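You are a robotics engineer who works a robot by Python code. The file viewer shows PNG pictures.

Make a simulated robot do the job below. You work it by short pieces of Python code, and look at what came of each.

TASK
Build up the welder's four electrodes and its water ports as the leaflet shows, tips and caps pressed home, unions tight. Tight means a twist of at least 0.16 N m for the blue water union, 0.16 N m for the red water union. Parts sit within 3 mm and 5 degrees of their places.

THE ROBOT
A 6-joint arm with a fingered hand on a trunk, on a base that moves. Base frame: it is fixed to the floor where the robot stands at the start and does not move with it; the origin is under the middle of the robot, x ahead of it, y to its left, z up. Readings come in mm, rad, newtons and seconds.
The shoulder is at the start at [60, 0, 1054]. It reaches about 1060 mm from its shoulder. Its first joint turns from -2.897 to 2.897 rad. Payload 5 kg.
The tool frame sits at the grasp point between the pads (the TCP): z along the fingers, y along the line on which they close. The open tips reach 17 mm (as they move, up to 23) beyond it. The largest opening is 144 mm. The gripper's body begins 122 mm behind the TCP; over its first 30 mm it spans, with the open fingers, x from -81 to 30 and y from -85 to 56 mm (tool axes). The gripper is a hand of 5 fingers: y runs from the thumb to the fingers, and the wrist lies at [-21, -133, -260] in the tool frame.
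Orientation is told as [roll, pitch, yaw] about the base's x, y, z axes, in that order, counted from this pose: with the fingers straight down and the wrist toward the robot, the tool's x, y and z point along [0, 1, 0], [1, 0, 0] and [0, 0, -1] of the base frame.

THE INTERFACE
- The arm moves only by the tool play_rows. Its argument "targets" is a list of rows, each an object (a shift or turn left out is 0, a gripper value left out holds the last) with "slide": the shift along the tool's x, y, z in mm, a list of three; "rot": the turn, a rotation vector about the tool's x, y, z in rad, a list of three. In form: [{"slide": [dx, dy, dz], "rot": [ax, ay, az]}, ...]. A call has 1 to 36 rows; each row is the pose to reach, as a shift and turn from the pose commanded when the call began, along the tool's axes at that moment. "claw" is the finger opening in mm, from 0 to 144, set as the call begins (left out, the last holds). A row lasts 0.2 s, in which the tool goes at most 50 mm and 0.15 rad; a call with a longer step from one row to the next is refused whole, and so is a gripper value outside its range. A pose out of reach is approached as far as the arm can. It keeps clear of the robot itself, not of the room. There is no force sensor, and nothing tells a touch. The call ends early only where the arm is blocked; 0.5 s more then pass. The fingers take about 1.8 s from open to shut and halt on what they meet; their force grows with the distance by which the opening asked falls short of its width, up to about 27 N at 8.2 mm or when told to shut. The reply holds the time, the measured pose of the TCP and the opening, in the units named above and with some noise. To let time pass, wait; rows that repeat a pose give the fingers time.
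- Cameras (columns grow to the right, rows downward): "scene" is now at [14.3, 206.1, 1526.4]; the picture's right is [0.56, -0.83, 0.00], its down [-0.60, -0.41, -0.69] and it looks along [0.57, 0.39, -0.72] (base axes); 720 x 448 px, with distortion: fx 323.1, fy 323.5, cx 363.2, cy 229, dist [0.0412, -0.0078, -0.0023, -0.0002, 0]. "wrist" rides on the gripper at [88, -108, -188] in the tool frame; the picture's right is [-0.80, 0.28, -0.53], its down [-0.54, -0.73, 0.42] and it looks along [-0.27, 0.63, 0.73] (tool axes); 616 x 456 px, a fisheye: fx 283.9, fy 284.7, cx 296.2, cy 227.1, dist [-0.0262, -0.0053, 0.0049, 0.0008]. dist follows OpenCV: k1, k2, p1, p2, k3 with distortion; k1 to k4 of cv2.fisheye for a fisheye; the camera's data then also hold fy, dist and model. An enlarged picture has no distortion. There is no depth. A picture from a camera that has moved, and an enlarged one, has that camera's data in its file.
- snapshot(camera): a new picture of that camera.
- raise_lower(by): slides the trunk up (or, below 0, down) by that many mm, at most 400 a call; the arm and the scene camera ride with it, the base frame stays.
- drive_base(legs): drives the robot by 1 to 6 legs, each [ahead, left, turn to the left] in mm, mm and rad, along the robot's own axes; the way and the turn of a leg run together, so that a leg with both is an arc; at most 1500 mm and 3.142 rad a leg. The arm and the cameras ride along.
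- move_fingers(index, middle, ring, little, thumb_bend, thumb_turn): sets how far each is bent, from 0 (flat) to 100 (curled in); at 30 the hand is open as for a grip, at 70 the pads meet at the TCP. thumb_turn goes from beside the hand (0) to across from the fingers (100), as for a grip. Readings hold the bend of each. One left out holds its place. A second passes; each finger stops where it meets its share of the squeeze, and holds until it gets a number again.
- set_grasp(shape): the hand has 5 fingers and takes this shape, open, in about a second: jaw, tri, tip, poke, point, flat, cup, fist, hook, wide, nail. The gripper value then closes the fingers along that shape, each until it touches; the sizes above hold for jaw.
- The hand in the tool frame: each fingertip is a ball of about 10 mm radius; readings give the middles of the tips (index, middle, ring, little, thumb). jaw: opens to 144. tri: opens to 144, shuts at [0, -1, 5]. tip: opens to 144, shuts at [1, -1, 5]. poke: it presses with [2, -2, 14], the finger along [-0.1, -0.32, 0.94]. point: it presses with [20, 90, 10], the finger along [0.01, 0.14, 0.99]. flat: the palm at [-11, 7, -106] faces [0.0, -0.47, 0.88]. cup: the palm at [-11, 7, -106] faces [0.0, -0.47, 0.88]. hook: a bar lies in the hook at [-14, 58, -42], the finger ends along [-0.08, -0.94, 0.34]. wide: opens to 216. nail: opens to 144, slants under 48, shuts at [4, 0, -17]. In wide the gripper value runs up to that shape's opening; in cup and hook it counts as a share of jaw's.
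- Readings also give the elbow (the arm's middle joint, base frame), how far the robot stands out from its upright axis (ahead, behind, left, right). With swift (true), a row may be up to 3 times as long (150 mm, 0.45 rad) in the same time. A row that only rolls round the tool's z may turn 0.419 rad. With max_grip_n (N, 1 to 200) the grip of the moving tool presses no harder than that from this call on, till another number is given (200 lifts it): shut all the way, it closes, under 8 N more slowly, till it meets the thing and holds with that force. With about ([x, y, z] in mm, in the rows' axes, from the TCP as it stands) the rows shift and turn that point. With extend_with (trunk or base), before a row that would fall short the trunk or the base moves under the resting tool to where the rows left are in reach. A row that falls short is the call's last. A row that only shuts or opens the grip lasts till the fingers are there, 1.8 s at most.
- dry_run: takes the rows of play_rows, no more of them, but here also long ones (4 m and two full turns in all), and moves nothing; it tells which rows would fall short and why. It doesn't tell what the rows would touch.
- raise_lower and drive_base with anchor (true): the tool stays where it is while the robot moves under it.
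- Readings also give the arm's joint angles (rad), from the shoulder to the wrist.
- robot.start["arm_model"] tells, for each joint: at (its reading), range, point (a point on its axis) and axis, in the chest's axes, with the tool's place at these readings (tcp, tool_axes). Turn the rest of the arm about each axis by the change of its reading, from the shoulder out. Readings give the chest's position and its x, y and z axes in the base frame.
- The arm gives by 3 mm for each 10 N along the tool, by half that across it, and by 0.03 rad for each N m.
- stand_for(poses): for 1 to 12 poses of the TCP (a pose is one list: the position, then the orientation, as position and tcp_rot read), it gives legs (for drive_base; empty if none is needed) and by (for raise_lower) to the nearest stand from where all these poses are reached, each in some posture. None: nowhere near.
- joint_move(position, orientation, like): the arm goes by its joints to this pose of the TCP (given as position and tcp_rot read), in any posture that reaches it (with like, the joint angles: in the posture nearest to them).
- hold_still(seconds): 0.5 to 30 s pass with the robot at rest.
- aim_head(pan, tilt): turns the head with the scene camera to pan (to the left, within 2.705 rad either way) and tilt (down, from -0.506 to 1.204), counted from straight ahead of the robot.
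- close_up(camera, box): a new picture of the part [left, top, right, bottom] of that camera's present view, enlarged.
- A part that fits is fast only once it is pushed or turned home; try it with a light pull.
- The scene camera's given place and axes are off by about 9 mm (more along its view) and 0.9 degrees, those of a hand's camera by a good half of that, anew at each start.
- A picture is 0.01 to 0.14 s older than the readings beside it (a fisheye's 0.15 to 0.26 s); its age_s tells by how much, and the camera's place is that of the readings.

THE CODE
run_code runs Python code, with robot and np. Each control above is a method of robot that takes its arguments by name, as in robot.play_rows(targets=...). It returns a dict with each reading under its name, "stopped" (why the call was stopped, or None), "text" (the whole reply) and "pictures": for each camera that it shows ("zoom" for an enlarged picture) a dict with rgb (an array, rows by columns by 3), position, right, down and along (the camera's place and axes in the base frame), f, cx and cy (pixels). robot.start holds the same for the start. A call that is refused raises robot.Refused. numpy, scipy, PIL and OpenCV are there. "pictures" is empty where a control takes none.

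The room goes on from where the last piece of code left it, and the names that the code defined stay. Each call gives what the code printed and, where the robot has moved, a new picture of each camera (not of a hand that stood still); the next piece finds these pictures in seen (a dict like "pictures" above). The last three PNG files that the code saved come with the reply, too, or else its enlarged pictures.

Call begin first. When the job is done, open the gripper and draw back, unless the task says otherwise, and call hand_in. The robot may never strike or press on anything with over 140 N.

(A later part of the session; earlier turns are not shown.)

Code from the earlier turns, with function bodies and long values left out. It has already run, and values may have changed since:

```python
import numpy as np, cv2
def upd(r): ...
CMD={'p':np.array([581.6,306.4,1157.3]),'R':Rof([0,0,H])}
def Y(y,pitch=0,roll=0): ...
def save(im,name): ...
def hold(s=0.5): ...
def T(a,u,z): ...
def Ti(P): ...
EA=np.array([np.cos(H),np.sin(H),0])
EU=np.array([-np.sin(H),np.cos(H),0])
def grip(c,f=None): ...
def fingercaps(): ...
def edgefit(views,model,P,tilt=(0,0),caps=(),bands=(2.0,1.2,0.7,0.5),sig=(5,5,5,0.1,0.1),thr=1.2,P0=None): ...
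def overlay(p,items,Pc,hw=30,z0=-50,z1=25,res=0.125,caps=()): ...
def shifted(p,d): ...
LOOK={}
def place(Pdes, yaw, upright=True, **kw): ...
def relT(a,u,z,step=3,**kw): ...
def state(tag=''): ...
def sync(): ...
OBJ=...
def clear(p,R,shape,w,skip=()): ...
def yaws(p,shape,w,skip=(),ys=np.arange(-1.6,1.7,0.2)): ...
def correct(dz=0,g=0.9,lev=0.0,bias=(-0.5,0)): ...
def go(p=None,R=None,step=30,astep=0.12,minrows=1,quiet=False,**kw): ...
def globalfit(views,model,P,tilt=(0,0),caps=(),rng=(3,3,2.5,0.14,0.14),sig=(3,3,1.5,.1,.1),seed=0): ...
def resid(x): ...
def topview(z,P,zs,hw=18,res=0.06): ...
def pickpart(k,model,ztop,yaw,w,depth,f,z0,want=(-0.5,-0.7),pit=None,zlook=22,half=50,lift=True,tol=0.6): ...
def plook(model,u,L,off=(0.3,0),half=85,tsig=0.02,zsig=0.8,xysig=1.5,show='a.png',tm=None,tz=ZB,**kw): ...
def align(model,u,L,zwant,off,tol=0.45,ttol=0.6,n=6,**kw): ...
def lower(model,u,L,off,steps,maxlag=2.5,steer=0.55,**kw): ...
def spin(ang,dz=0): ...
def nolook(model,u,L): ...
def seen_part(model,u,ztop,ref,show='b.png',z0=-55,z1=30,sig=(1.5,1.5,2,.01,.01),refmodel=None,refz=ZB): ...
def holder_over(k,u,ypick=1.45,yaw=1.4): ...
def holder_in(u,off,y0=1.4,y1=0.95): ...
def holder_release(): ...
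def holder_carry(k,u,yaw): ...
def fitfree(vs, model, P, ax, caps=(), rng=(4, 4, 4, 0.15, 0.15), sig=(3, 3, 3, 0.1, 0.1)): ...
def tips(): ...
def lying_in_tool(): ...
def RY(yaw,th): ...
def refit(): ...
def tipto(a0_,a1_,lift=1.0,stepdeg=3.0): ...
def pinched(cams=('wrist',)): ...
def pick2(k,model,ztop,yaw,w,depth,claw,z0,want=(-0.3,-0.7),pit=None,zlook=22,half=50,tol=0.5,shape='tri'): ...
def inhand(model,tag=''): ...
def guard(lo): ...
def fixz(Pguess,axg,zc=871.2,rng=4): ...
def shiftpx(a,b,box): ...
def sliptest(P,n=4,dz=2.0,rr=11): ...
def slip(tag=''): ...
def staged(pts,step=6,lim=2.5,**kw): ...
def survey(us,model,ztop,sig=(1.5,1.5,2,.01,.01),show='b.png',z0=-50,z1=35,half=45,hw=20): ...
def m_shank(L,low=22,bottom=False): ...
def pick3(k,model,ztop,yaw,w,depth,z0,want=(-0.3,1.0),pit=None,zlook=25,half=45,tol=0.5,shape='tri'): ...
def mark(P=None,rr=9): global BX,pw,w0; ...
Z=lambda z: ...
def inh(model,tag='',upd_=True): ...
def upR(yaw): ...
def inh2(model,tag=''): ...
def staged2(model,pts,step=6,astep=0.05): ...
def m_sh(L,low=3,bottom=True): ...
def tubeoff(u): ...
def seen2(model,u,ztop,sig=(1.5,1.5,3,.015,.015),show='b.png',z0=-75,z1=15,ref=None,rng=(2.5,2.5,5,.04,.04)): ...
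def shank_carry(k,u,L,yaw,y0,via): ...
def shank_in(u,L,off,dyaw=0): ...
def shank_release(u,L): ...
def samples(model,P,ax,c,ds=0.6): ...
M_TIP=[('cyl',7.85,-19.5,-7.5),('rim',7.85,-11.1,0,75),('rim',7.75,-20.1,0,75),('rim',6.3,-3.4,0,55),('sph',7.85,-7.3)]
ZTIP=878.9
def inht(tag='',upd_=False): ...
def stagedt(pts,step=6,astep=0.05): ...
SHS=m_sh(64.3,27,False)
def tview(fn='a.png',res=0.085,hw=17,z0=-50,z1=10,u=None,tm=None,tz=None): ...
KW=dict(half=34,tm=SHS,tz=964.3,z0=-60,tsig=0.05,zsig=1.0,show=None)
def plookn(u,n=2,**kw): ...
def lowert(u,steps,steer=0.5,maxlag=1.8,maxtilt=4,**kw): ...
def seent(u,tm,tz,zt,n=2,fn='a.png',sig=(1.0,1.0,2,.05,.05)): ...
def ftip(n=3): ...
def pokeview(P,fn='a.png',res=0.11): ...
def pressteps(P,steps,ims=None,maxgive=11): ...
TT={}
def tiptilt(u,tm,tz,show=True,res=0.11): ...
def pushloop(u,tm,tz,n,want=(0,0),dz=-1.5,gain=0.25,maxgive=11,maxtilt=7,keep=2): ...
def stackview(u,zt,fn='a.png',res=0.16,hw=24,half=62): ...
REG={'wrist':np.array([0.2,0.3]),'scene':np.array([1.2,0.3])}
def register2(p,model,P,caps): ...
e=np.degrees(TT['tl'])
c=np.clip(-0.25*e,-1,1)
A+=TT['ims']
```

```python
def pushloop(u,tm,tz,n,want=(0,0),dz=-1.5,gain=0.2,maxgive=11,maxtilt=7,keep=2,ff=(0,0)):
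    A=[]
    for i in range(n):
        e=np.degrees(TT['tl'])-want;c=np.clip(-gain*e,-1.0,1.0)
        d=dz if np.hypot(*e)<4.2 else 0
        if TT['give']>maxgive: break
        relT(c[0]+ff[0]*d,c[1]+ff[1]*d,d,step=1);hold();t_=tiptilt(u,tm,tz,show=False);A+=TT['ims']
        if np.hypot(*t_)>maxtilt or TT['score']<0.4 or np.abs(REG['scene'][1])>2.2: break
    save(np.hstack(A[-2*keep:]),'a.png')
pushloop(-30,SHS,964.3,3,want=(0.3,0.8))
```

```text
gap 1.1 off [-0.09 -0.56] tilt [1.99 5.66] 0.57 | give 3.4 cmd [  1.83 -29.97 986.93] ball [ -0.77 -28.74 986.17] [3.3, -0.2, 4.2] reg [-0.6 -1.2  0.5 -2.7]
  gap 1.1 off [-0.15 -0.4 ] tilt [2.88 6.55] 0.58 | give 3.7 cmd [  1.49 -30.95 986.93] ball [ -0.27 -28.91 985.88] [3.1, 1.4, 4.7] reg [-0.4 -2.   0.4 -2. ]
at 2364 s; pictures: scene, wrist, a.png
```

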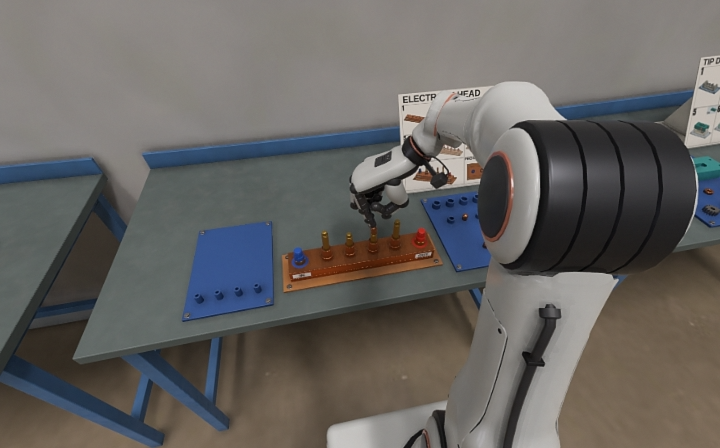

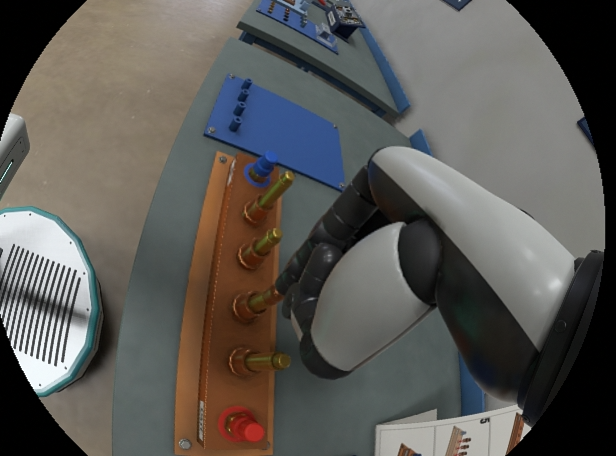

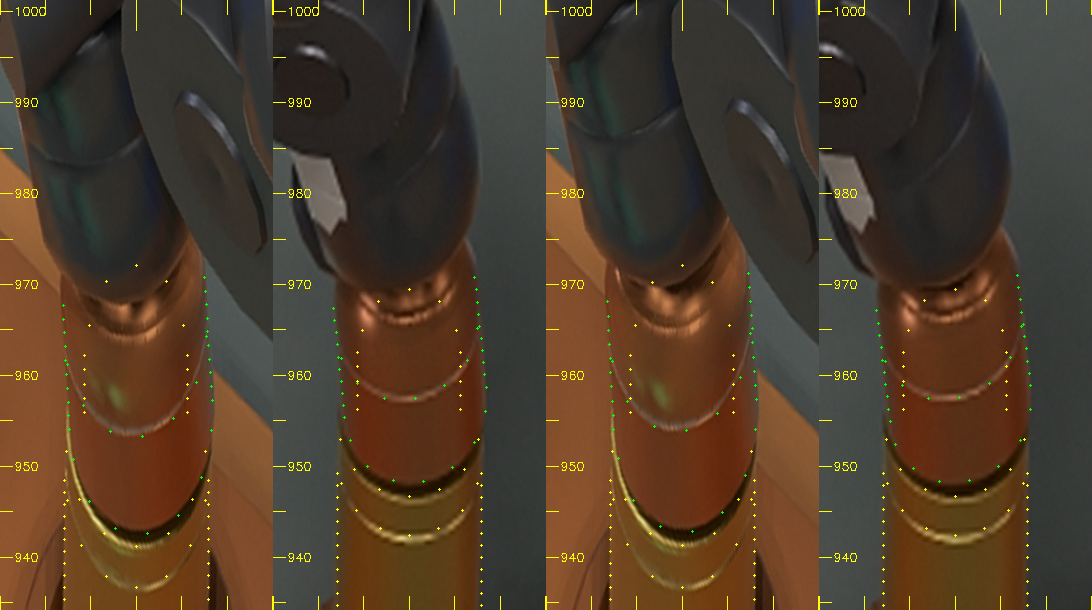

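```python
A=[]
for i in range(2):
    relT(0,0,-1.8,step=1);hold();tiptilt(-30,SHS,964.3);A+=TT['ims']
    if abs(REG['scene'][1])>3.2 or TT['score']<0.4: break
save(np.hstack(A),'a.png')
```

```text
gap -0.1 off [ 0.17 -0.5 ] tilt [2.23 6.54] 0.58 | give 4.4 cmd [  1.49 -30.95 985.13] ball [ -0.39 -26.84 984.64] [3.4, 1.9, 4.9] reg [-0.9 -1.3  0.7 -1.5]
  gap 0.0 off [-0.1  -0.54] tilt [4.94 7.51] 0.57 | give 6.0 cmd [  1.49 -30.95 983.33] ball [  1.71 -26.97 983.73] [2.3, 2.9, 5.6] reg [-0.4 -1.9  0.9 -1.7]
at 2366 s; pictures: scene, wrist, a.png
```

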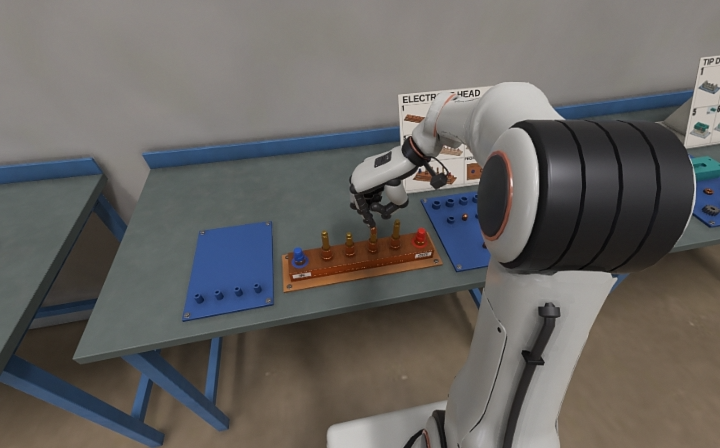

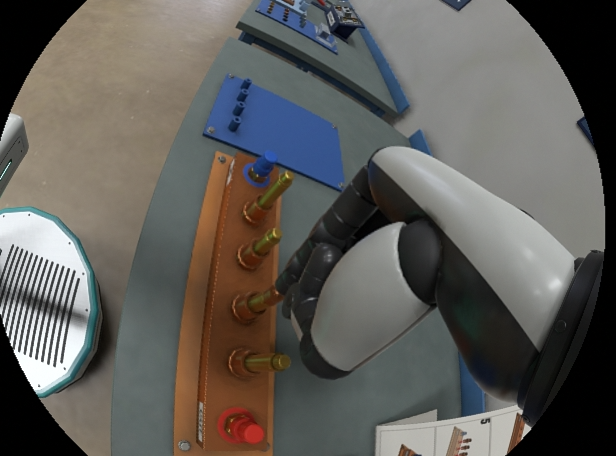

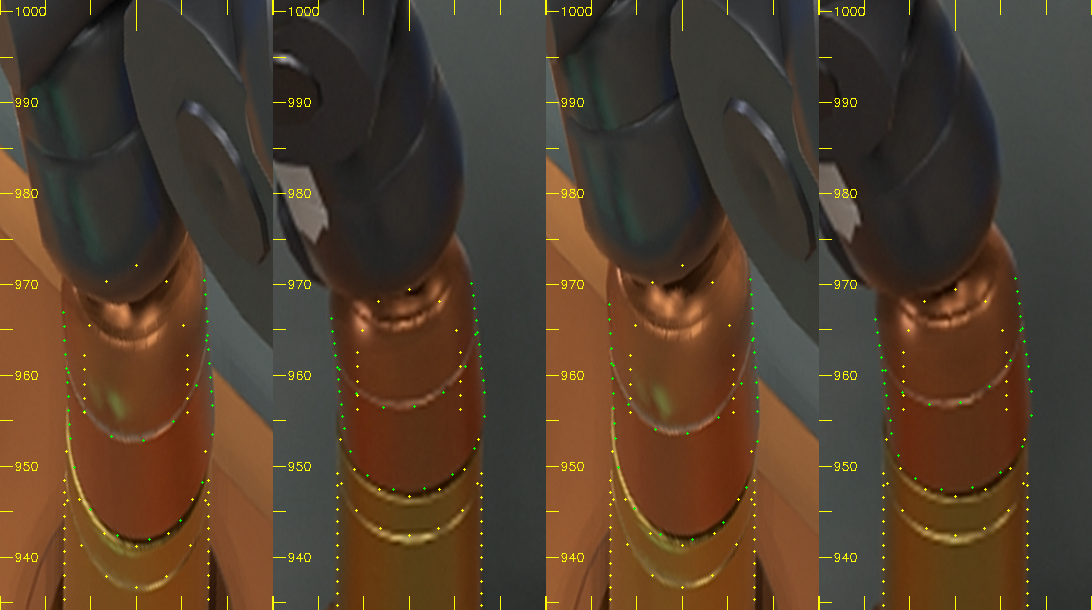

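```python
relT(-0.5,-1,7,step=1.5);hold();relT(0,0,14,step=3);hold()
seent(-30,SHS,964.3,975.7,n=2,fn='b.png',sig=(2,2,2,.1,.1))
stackview(-30,980,'a.png');state()
```

```text
seen top [  0.08 -30.33 976.02] low [ -0.18 -29.99 955.63] tilt [ 0.74 -0.95] [(88, 113), (98, 113), np.float64(0.53)]
 seen top [  0.05 -30.33 976.03] low [ -0.16 -29.99 955.64] tilt [ 0.59 -0.98] [(88, 113), (97, 113), np.float64(0.53)]
 cmd [   0.99  -31.95 1004.33] tool [   1.46  -33.57 1004.97] rot err [ 1.55  2.69 -3.8 ] w 0.0 [[2.9, 0.6, 5.8], [-13.3, -5.2, -67.0], [8.5, -4.6, -57.6]]
at 2370 s; pictures: scene, wrist, b.png, a.png
```

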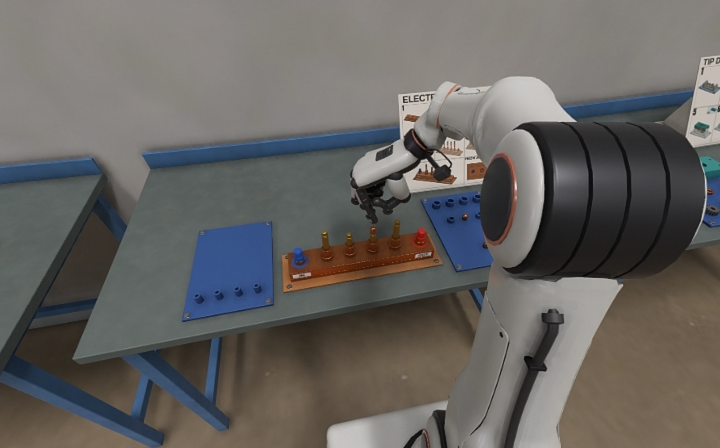

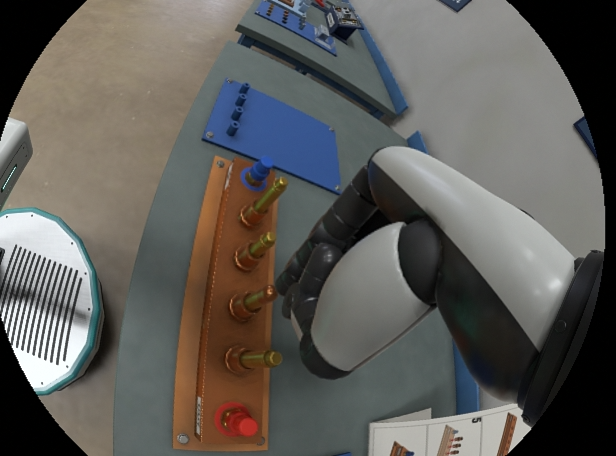

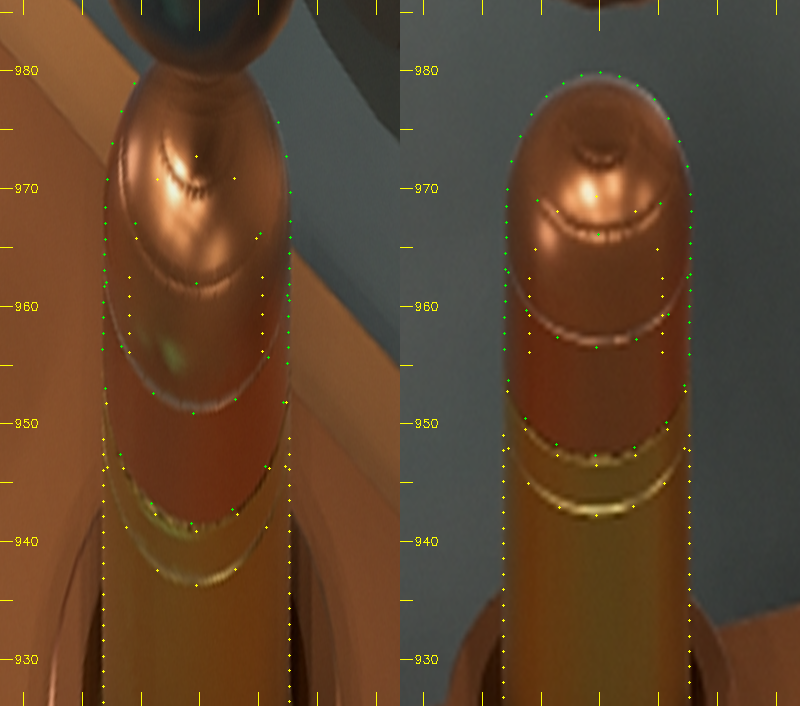

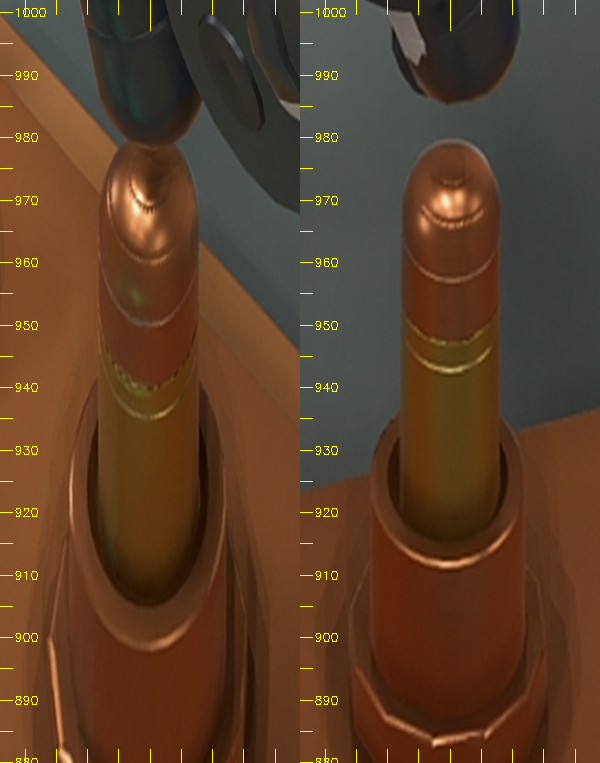

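```python
REG={'wrist':np.array([0.2,0.3]),'scene':np.array([1.2,0.3])};TT.update(z=957.4,tl=(0,0))
c_=Ti(CMD['p']);relT(1.6-c_[0],-29.0-c_[1],-7,step=2);hold();relT(0,-0.8,991.5-CMD['p'][2],step=1.5);hold()
tiptilt(-30,SHS,964.3);A=list(TT['ims'])
for i in range(4):
    e=np.degrees(TT['tl']);c=np.clip(-0.15*e,-0.7,0.7)
    relT(c[0]-0.2,c[1]-(0.7 if i else 0),-2,step=1);hold();t_=tiptilt(-30,SHS,964.3,show=False);A+=TT['ims']
    if np.hypot(*t_)>5 or TT['score']<0.4 or abs(REG['scene'][1])>2.2: break
save(np.hstack(A[:2]+A[-2:]),'a.png')
```

```text
gap 0.3 off [-0.15 -0.08] tilt [ 2.03 -0.07] 0.53 | give 0.2 cmd [  1.6 -29.8 991.5] ball [ -0.38 -28.79 985.9 ] [2.9, 0.6, 5.8] reg [ 0.1  0.3 -0.2 -0.1]
  gap 0.5 off [-0.1  -0.04] tilt [ 1.05 -0.59] 0.52 | give 0.8 cmd [  1.1  -29.79 989.5 ] ball [  0.08 -28.79 985.64] [2.8, 1.2, 4.7] reg [-0.6 -0.4 -0.1 -0.1]
  gap -0.4 off [ 0.03 -0.11] tilt [2.49 1.05] 0.52 | give 1.9 cmd [  0.74 -30.4  987.5 ] ball [  0.84 -28.29 985.04] [2.5, 2.4, 4.4] reg [-0.6 -1.4  0.7 -0.7]
  gap 0.2 off [-0.25 -0.57] tilt [1.02 0.38] 0.5 | give 2.2 cmd [  0.17 -31.26 985.5 ] ball [ -3.02 -30.91 984.81] [3.7, -1.6, 2.9] reg [-2.7 -2.2 -0.9 -2.8]
  gap 0.2 off [-0.32 -0.14] tilt [1.76 2.27] 0.52 | give 4.7 cmd [ -0.19 -32.02 983.5 ] ball [ -0.82 -29.52 984.26] [2.3, -0.8, 3.9] reg [-1.   0.4 -0.1 -1. ]
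at 2380 s; pictures: scene, wrist, a.png
```

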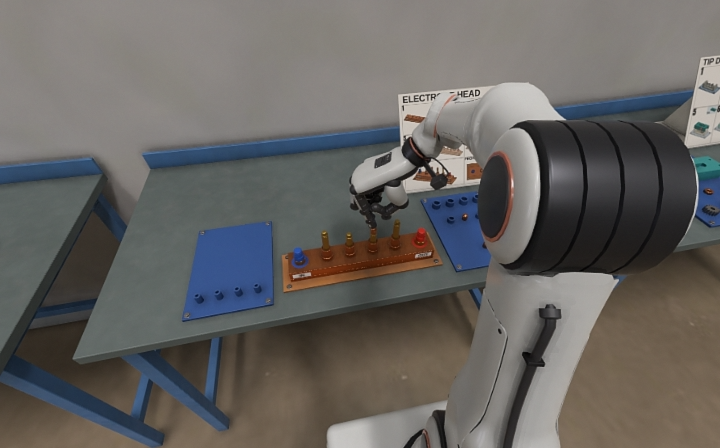

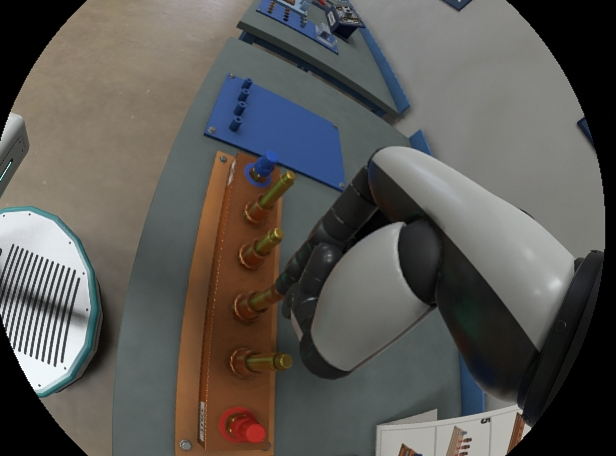

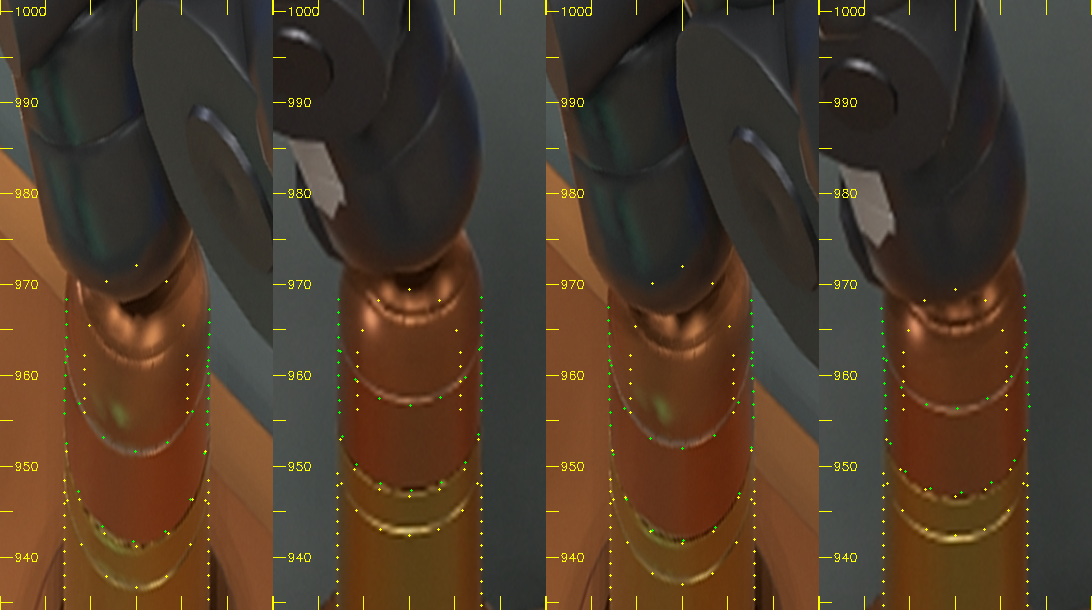

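```python
A=[]
for i in range(3):
    e=np.degrees(TT['tl'])-[1.0,0];c=np.clip(-0.15*e,-0.7,0.7)
    relT(c[0]-0.15,c[1]-0.6,-1.8,step=1);hold();t_=tiptilt(-30,SHS,964.3,show=False);A+=TT['ims']
    if np.hypot(*t_)>5.5 or TT['score']<0.4 or abs(REG['scene'][1])>2.4 or TT['give']>8: break
save(np.hstack(A[-4:]),'a.png')
c_=Ti(CMD['p']);relT(1.2-c_[0],-30.3-c_[1],990.5-c_[2],step=1.5);relT(0,0,14,step=3);hold()
seent(-30,SHS,964.3,975.7,n=1,fn='b.png',sig=(2,2,2,.1,.1))
```

```text
gap 0.4 off [-0.3  -0.32] tilt [1.07 0.91] 0.53 | give 6.9 cmd [ -0.45 -32.96 981.7 ] ball [ -2.46 -29.   984.46] [3.4, 0.8, 4.1] reg [-2.  -1.  -1.3 -1.6]
  gap 0.3 off [-0.19 -0.34] tilt [1.38 0.08] 0.53 | give 8.2 cmd [ -0.61 -33.69 979.9 ] ball [ -1.78 -29.93 983.23] [3.3, 1.2, 4.9] reg [-1.7 -2.2 -1.  -1.6]
 seen top [  0.39 -29.88 975.2 ] low [ -0.2  -30.07 954.81] tilt [1.65 0.55] [(91, 113), (99, 113), np.float64(0.51)]
at 2387 s; pictures: scene, wrist, a.png, b.png
```

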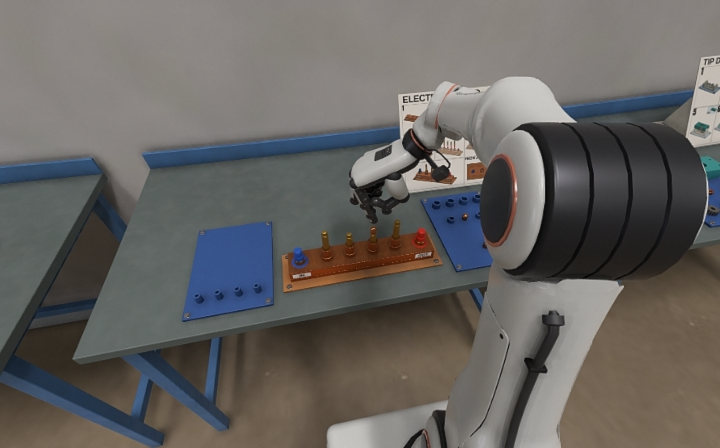

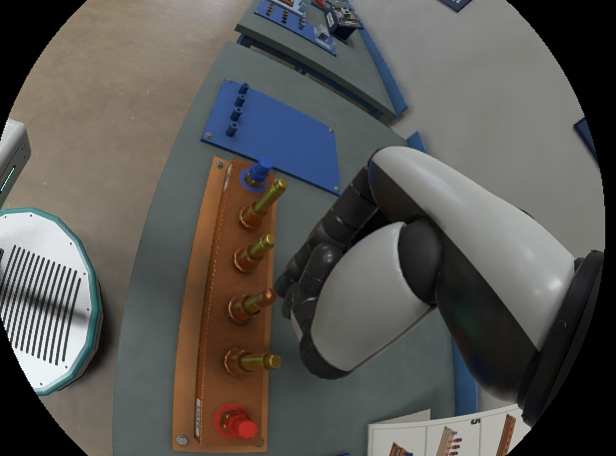

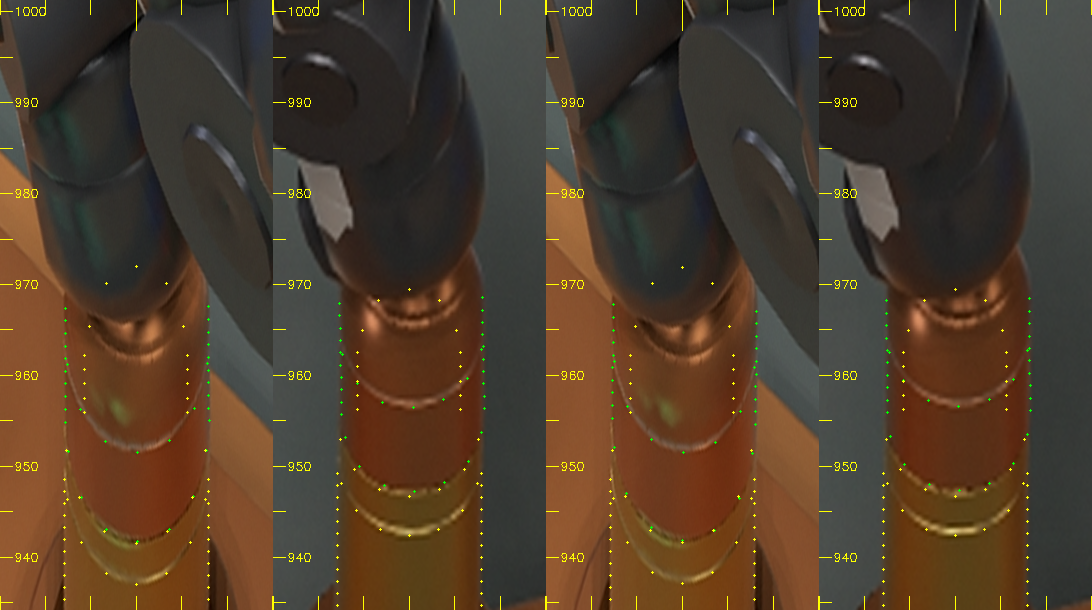

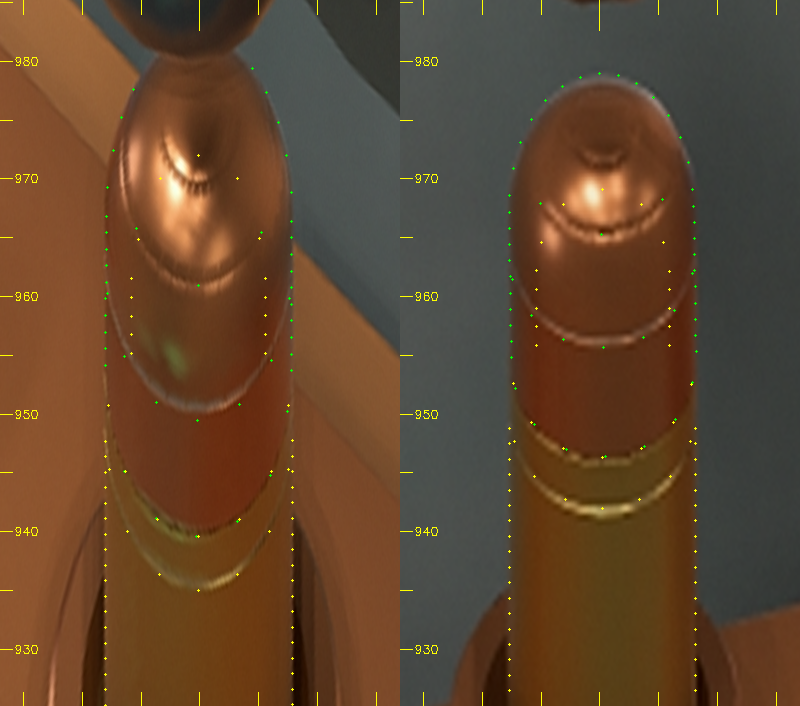

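```python
OBJ['tip3']=[0,-30,8,975.5]
go(T(0,-30,1060),None,step=15,quiet=True);hold();sync()
upd(robot.set_grasp(shape='tip'));go(None,None,claw=28,quiet=True,max_grip_n=200);hold(1.0);sync()
for k in ('t2','t3','t4'): print(k);yaws(T(*OBJ[k][:2],876),'tip',28,skip=(k,),ys=np.arange(-0.2,1.3,0.2))
go(T(-10,-250,1050),Y(0.8,-0.04),step=25,quiet=True)
go(T(-26,-345,960),Y(0.6,-0.04),step=20,quiet=True);hold();sync()
P_=pick3('t3',M_TIP,ZTIP,0.6,28,2.6,-36,want=(0.6,-0.6),shape='tip',tol=0.45,zlook=24,half=30,pit=-0.04);state()
```

```text
t2
-0.2:22cupb 0.0:26cupb 0.2:22cupb 0.4:17cupb 0.6:13cupb 0.8:8cupb 1.0:3cupb 1.2:-1cupb
t3
-0.2:24t4 0.0:31t4 0.2:37t4 0.4:41t4 0.6:41t4 0.8:38t4 1.0:33t4 1.2:28t4
t4
-0.2:23t3 0.0:26cupr 0.2:26cupr 0.4:28cupr 0.6:32cupr 0.8:37cupr 1.0:33t3 1.2:26t3
clear (41.1, 't4')
 settled 0 [ -24.65 -345.3   903.88] err [-1.6   0.07 -0.98] [-4.36 -2.59  2.99] w 28.0
 
 part [ -27.28 -344.82  878.89] tilt [ 0.02 -0.04] [(67, 113), np.float64(0.65)]
 settled 1 [ -26.63 -344.79  882.57] err [ 0.08 -0.29 -1.26] [-0.6   1.19  4.12] w 28.0
 cmd [ -26.61 -345.15  875.67] tool [ -26.32 -344.16  877.78] rot err [ 1.25  1.5  -4.37] w 28.7 [[-0.1, 22.7, 5.2], [-11.8, -5.8, -67.6], [1.0, -24.4, 3.9]]
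 
 part [ -26.54 -343.84  878.89] tilt [ 0.03 -0.03] [(81, 113), np.float64(0.65)]
   in tool [ 0.39 -0.26  6.48]
 cmd [ -26.61 -345.15  875.67] tool [ -26.32 -344.16  877.78] rot err [ 1.25  1.5  -4.37] w 28.7 [[-0.1, 22.7, 5.2], [-11.8, -5.8, -67.6], [1.0, -24.4, 3.9]]
at 2405 s; pictures: scene, wrist, a.png
```

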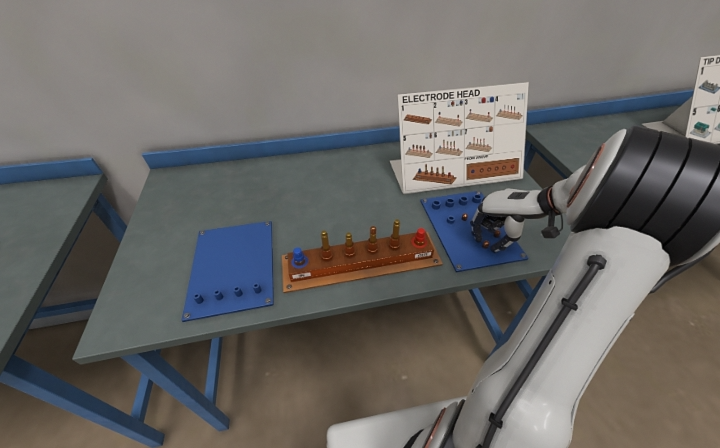

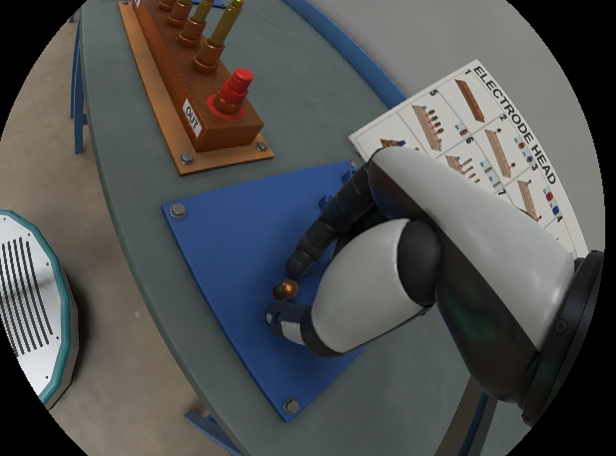

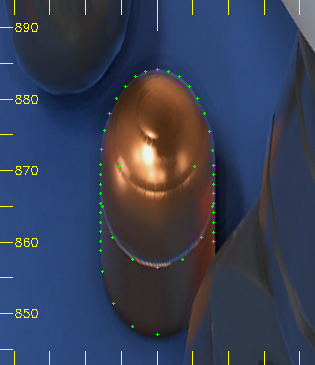

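```python
relT(0,0,875.9-CMD['p'][2]);hold();state()
grip(0,7);hold(0.5);state();OBJ.pop('t3')
q_,g_,sc_,z_,r_=inht('closed')
relT(0,0,6,step=1.5);hold()
q_,g_,sc_,z_,r_=inht('lifted',upd_=True)
save(overlay(z_,[(M_TIP,r_[0],r_[1],(0,255,0))],r_[0],hw=22,z0=-36,z1=15,res=0.1,caps=fingercaps()),'a.png')
```

```text
cmd [ -26.61 -345.15  875.9 ] tool [ -26.39 -343.88  877.7 ] rot err [ 0.39  2.03 -5.12] w 29.5 [[-0.1, 22.7, 5.2], [-11.8, -5.8, -67.6], [0.4, -24.6, 4.4]]
 grip 12.9 [67.0, 97.0, 99.0, 100.0, 66.0, 100.0] [[1.4, 15.1, 6.0], [-12.5, -3.7, -76.7], [-0.4, -17.4, 3.8]] None
 cmd [ -26.61 -345.15  875.9 ] tool [ -26.05 -345.13  875.5 ] rot err [ 2.94 -0.93 -4.  ] w 12.3 [[1.4, 15.1, 6.0], [-12.2, -4.8, -81.7], [-0.4, -17.7, 3.7]]
  closed top [ 0.19 -0.29 -0.55] at pinch [ 0.35 -0.59] axis [-1.63  3.04] 0.65 w 12.3 [[1.4, 15.1, 6.0], [-12.2, -4.8, -81.7], [-0.4, -17.7, 3.7]]
  lifted top [ 0.42 -0.24 -0.55] at pinch [ 0.51 -0.63] axis [-0.96  4.11] 0.63 w 12.3 [[1.4, 15.1, 6.0], [-11.9, -2.7, -83.7], [-0.4, -17.7, 3.7]]
at 2409 s; pictures: scene, wrist, a.png
```

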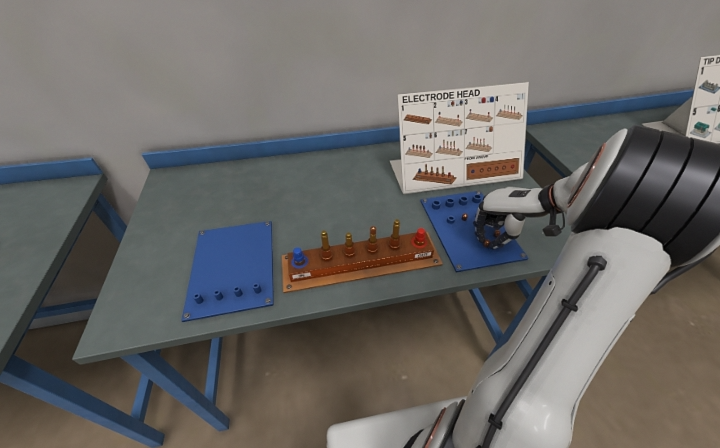

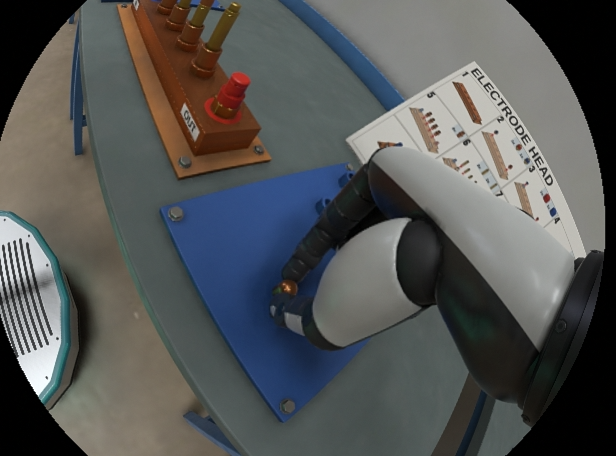

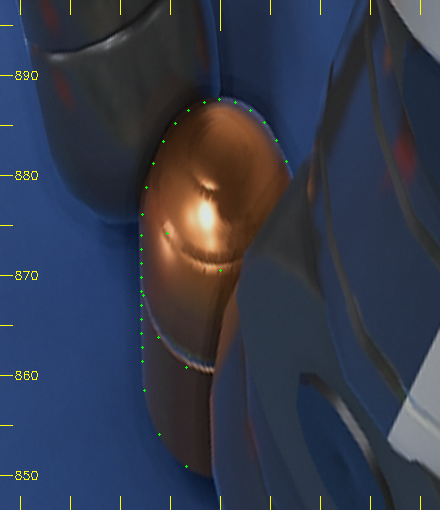

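```python
def stagedt(pts,step=7,astep=0.05):
    for p,R in pts:
        go(p,R,step=step,astep=astep,quiet=True);hold();q,g,sc,z,r=inht(str(np.round(Ti(p))))
        if sc<0.4 or q[2]>1.5 or abs(q[0])>3.5: print('CHECK');return False
    return True
RT=lambda y:Y(y,-0.04)
ok_=stagedt([(T(-26,-345,905),RT(0.6)),(T(45,-240,905),RT(0.7)),(T(90,-205,905),RT(0.9)),(T(95,-110,915),RT(1.25)),(T(90,30,925),RT(1.25)),(T(80,30,993),RT(1.25))])
print(ok_,[ (round(y,2),clear(T(0,30,966),Y(y,-0.06),'tip',26,skip=('sh2',))) for y in np.arange(0.8,1.5,0.1)])
```

```text
[ -26. -345.  905.] top [ 0.21  0.09 -0.32] at pinch [ 0.36 -0.41] axis [-1.59  5.37] 0.67 w 12.3 [[1.4, 15.1, 6.0], [-11.9, -2.7, -83.7], [-0.4, -17.7, 3.7]]
  [  45. -240.  905.] top [ 0.31 -0.09 -0.13] at pinch [ 0.5  -0.46] axis [-2.11  4.07] 0.64 w 13.3 [[1.0, 13.7, 5.4], [-11.9, -2.7, -83.7], [0.9, -18.3, 3.3]]
  [  90. -205.  905.] top [ 0.42 -0.15 -0.31] at pinch [ 0.61 -0.54] axis [-2.08  4.25] 0.62 w 13.3 [[1.0, 13.7, 5.4], [-11.9, -2.7, -83.7], [0.9, -18.3, 3.3]]
  [  95. -110.  915.] top [-0.07 -0.12  0.06] at pinch [ 0.09 -0.49] axis [-1.82  4.31] 0.59 w 13.2 [[1.0, 13.7, 5.4], [-11.9, -2.7, -83.7], [0.0, -18.4, 3.7]]
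  [ 90.  30. 925.] top [ 0.17 -0.1   0.09] at pinch [ 0.34 -0.42] axis [-2.06  3.73] 0.58 w 12.9 [[1.0, 13.7, 5.4], [-11.9, -2.7, -83.7], [0.0, -18.4, 3.7]]
  [ 80.  30. 993.] top [ 0.18 -0.1   0.21] at pinch [ 0.33 -0.37] axis [-1.84  3.28] 0.6 w 12.9 [[1.0, 13.7, 5.4], [-11.9, -2.7, -83.7], [0.0, -18.4, 3.7]]
True [(np.float64(0.8), (13.1, 'tube2')), (np.float64(0.9), (13.1, 'tube2')), (np.float64(1.0), (13.1, 'tube2')), (np.float64(1.1), (10.2, 'tip3')), (np.float64(1.2), (7.2, 'tip3')), (np.float64(1.3), (4.8, 'tip3')), (np.float64(1.4), (2.9, 'tip3'))]
at 2431 s; pictures: scene, wrist, 9264_zoom.png, 9271_zoom.png, 9278_zoom.png
```

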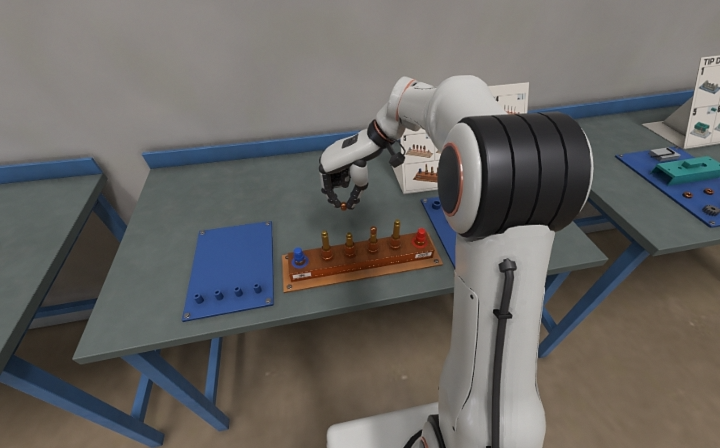

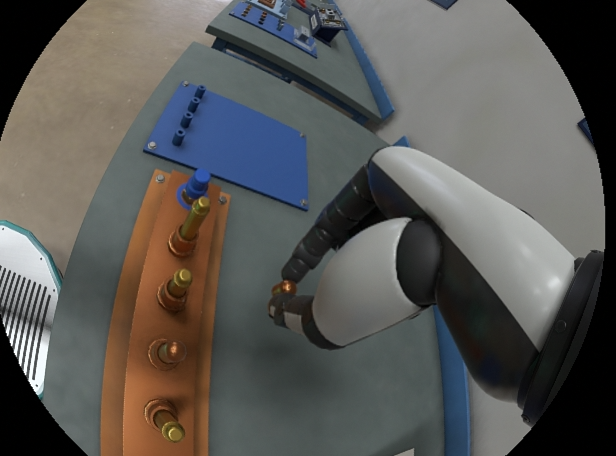

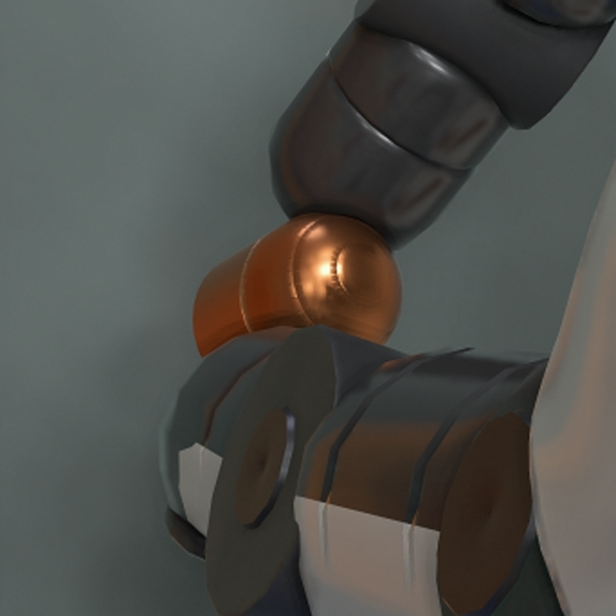

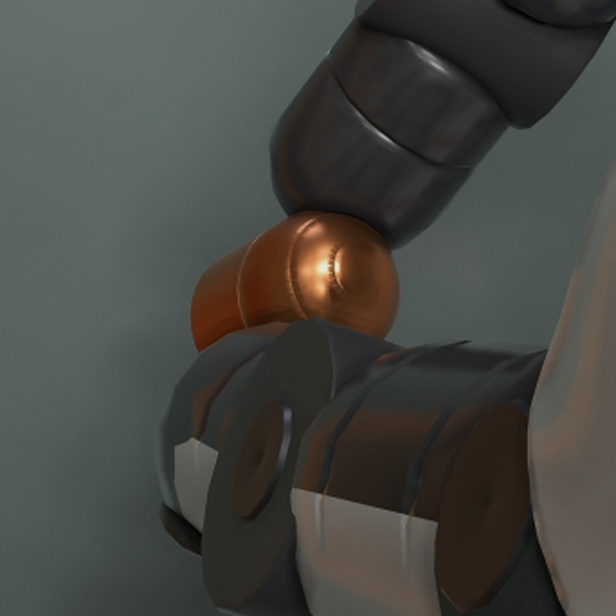

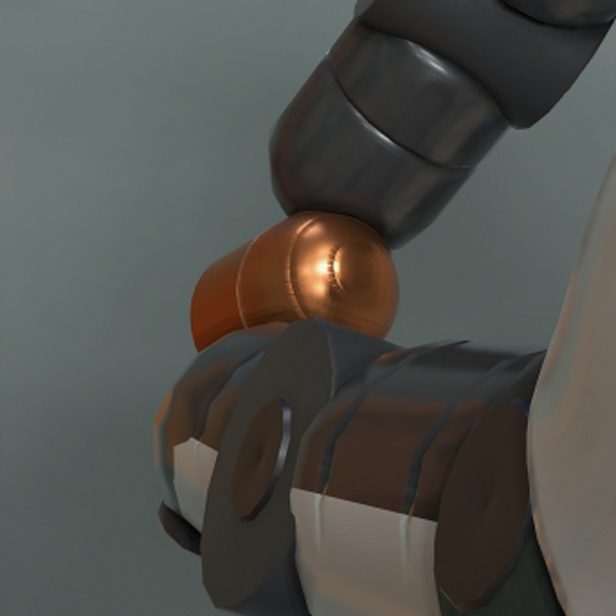

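```python
def tipalign(u,tm,tz,yaw):
    global KW
    inht('',upd_=True)
    p_,R_=place(T(0,u,tz+28),yaw)
    go(T(30,u,tz+29),R_,step=6,astep=0.04,quiet=True);go(p_,R_,step=5,quiet=True);hold()
    KW=dict(half=34,tm=tm,tz=tz,z0=-60,tsig=0.05,zsig=1.0,show=None)
    plookn(u,2,**KW)
    correct(np.clip(tz+5-LOOK['B'][2],-4,2),g=0.9,lev=0.7,bias=(0,0));plookn(u,2,**KW)
    lev=0.6 if np.degrees(np.linalg.norm(LOOK['tl']))>1.2 else 0
    correct(np.clip(tz+2.5-LOOK['B'][2],-3,2),g=0.8,lev=lev,bias=(0,0));d_=plookn(u,2,**KW)
    for i in range(3):
        if np.hypot(*d_)<0.45: break
        correct(0,g=0.75);d_=plookn(u,2,**KW)
    tview(u=u,tm=tm,tz=tz)
tipalign(30,SHS,964.3,1.12)
```

```text
top [ 0.18 -0.1   0.15] at pinch [ 0.35 -0.41] axis [-2.05  3.7 ] 0.6 w 12.9 [[1.0, 13.7, 5.4], [-11.9, -2.7, -83.7], [0.0, -18.4, 3.7]]
 low end [1.58 0.09] z 972.6 tilt [-1.98 -2.05] sd [0.46 0.07] w 10.6 give 0.2 0.55 inhand [ 0.3  -1.83 -0.37]
 low end [0.26 0.61] z 968.8 tilt [-0.78 -1.09] sd [0.32 0.1 ] w 10.6 give -0.3 0.55 inhand [ 0.55 -1.27 -0.39]
 low end [-0.2  -1.54] z 967.8 tilt [0.05 0.19] sd [0.98 0.14] w 10.9 give 0.8 0.53 inhand [ 0.39 -1.43 -0.23]
 low end [-0.09 -0.46] z 967.7 tilt [-0.01  1.24] sd [0.57 0.3 ] w 12.4 give 0.0 0.5 inhand [ 0.9  -1.47 -1.01]
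 low end [-0.07  0.15] z 967.8 tilt [-0.34  1.19] sd [0.02 0.03] w 12.4 give 0.4 0.53 inhand [ 0.46 -1.5  -0.73]
at 2440 s; pictures: scene, wrist, a.png
```

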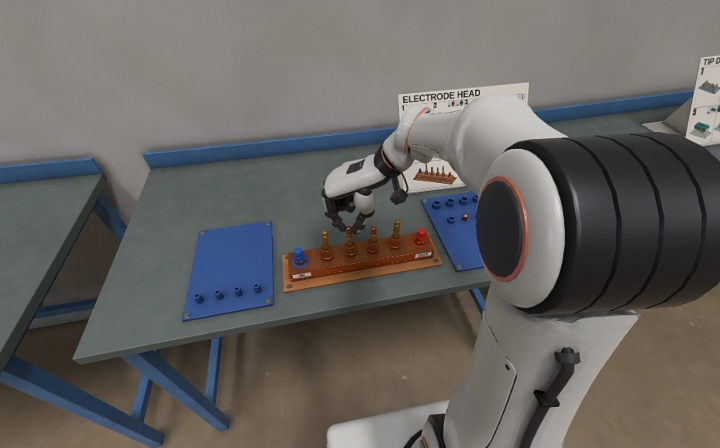

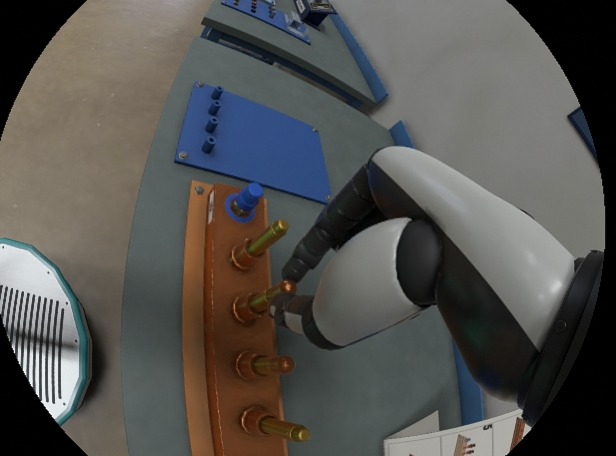

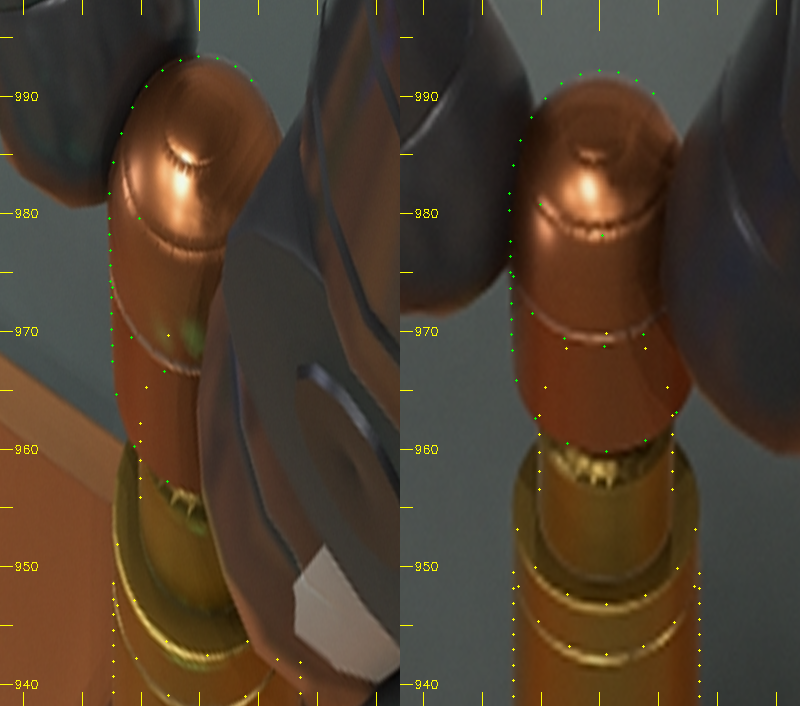

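```python
print(lowert(30,(-2,-2,-1.7,-1.5),**KW))
tview(u=30,tm=SHS,tz=964.3)
```

```text
low end [0.15 0.46] z 965.9 tilt [-0.52  1.3 ] sd [0. 0.] w 12.4 give 0.4 0.51 inhand [-0.39 -0.24 -0.72]
      lag 0.1 [[0.8, 15.0, 5.0], [-11.9, -2.7, -83.7], [-0.2, -16.4, 4.1]]
 low end [-0.64 -0.32] z 963.7 tilt [1.98 2.44] sd [0. 0.] w 12.4 give 0.5 0.51 inhand [-0.04 -0.78 -0.41]
      lag -0.1 [[0.8, 15.0, 5.0], [-11.9, -2.7, -83.7], [-0.2, -16.4, 4.1]]
 low end [-0.27  0.11] z 962.6 tilt [1.95 2.15] sd [0. 0.] w 12.5 give 0.8 0.51 inhand [-0.33 -0.56 -0.77]
      lag 0.5 [[0.8, 15.0, 5.0], [-11.9, -2.7, -83.7], [-0.2, -16.4, 4.1]]
 low end [-0.24  0.02] z 961.3 tilt [3.11 2.9 ] sd [0. 0.] w 12.6 give 1.1 0.51 inhand [ 0.08 -0.3  -0.7 ]
      lag 0.8 [[0.8, 15.0, 5.0], [-11.9, -2.7, -83.7], [-0.2, -16.4, 4.1]]
False
at 2445 s; pictures: scene, wrist, a.png
```

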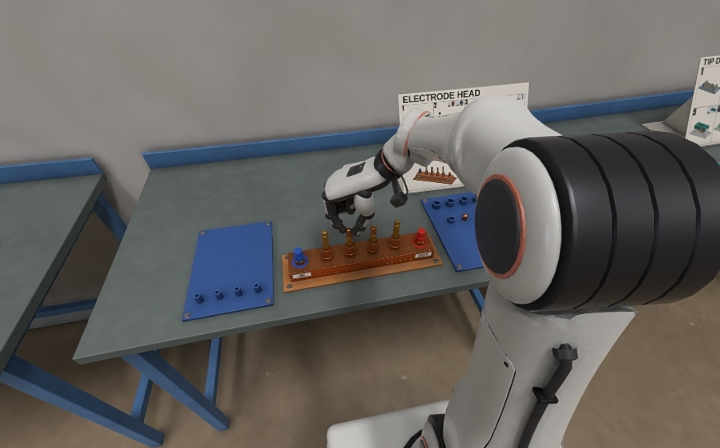

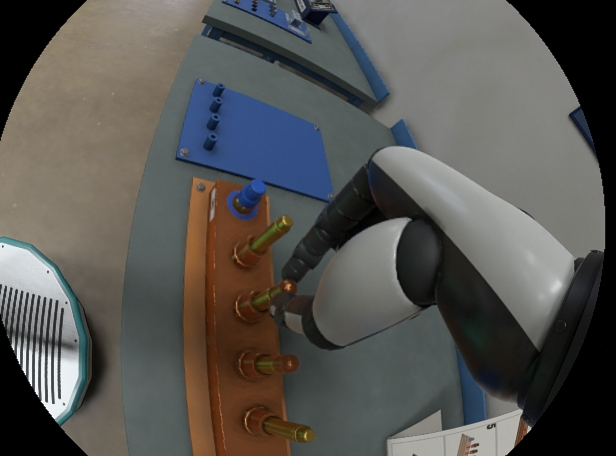

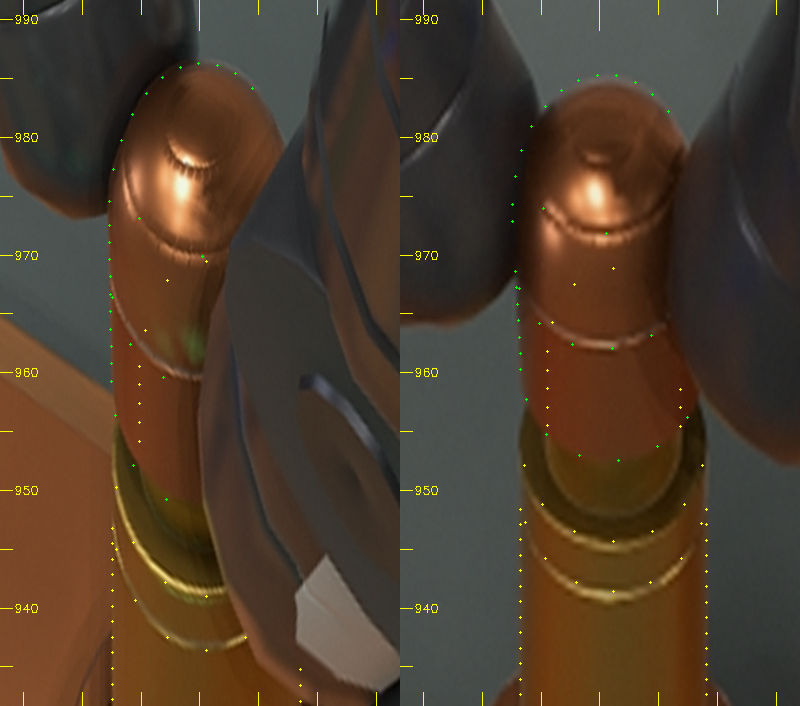

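```python
relT(-0.7,-0.7,-0.3,step=1);hold();plookn(30,2,**KW)
grip(26,7);hold(0.5)
seent(30,SHS,964.3,981.2,n=2);state()
```

```text
low end [-0.31  0.12] z 961.4 tilt [-0.47  1.98] sd [0.13 0.11] w 12.6 give 0.9 0.53 inhand [-0.03 -0.94 -1.24]
 grip 27.3 [62.0, 93.0, 95.0, 96.0, 62.0, 100.0] [[1.0, 22.7, 6.1], [-11.8, -6.3, -67.8], [0.0, -23.5, 4.4]] None
 seen top [  0.28  30.92 981.54] low [ -0.26  30.03 961.17] tilt [1.51 2.49] [(97, 113), (94, 113), np.float64(0.58)]
 seen top [  0.26  30.94 981.57] low [ -0.27  30.02 961.19] tilt [1.49 2.59] [(98, 113), (93, 113), np.float64(0.58)]
 cmd [ -0.85  30.78 979.63] tool [ -0.21  31.5  980.52] rot err [ 6.88 -6.1  -0.63] w 27.3 [[1.0, 22.7, 6.1], [-11.8, -6.3, -67.8], [0.0, -23.5, 4.4]]
at 2449 s; pictures: scene, wrist, a.png
```

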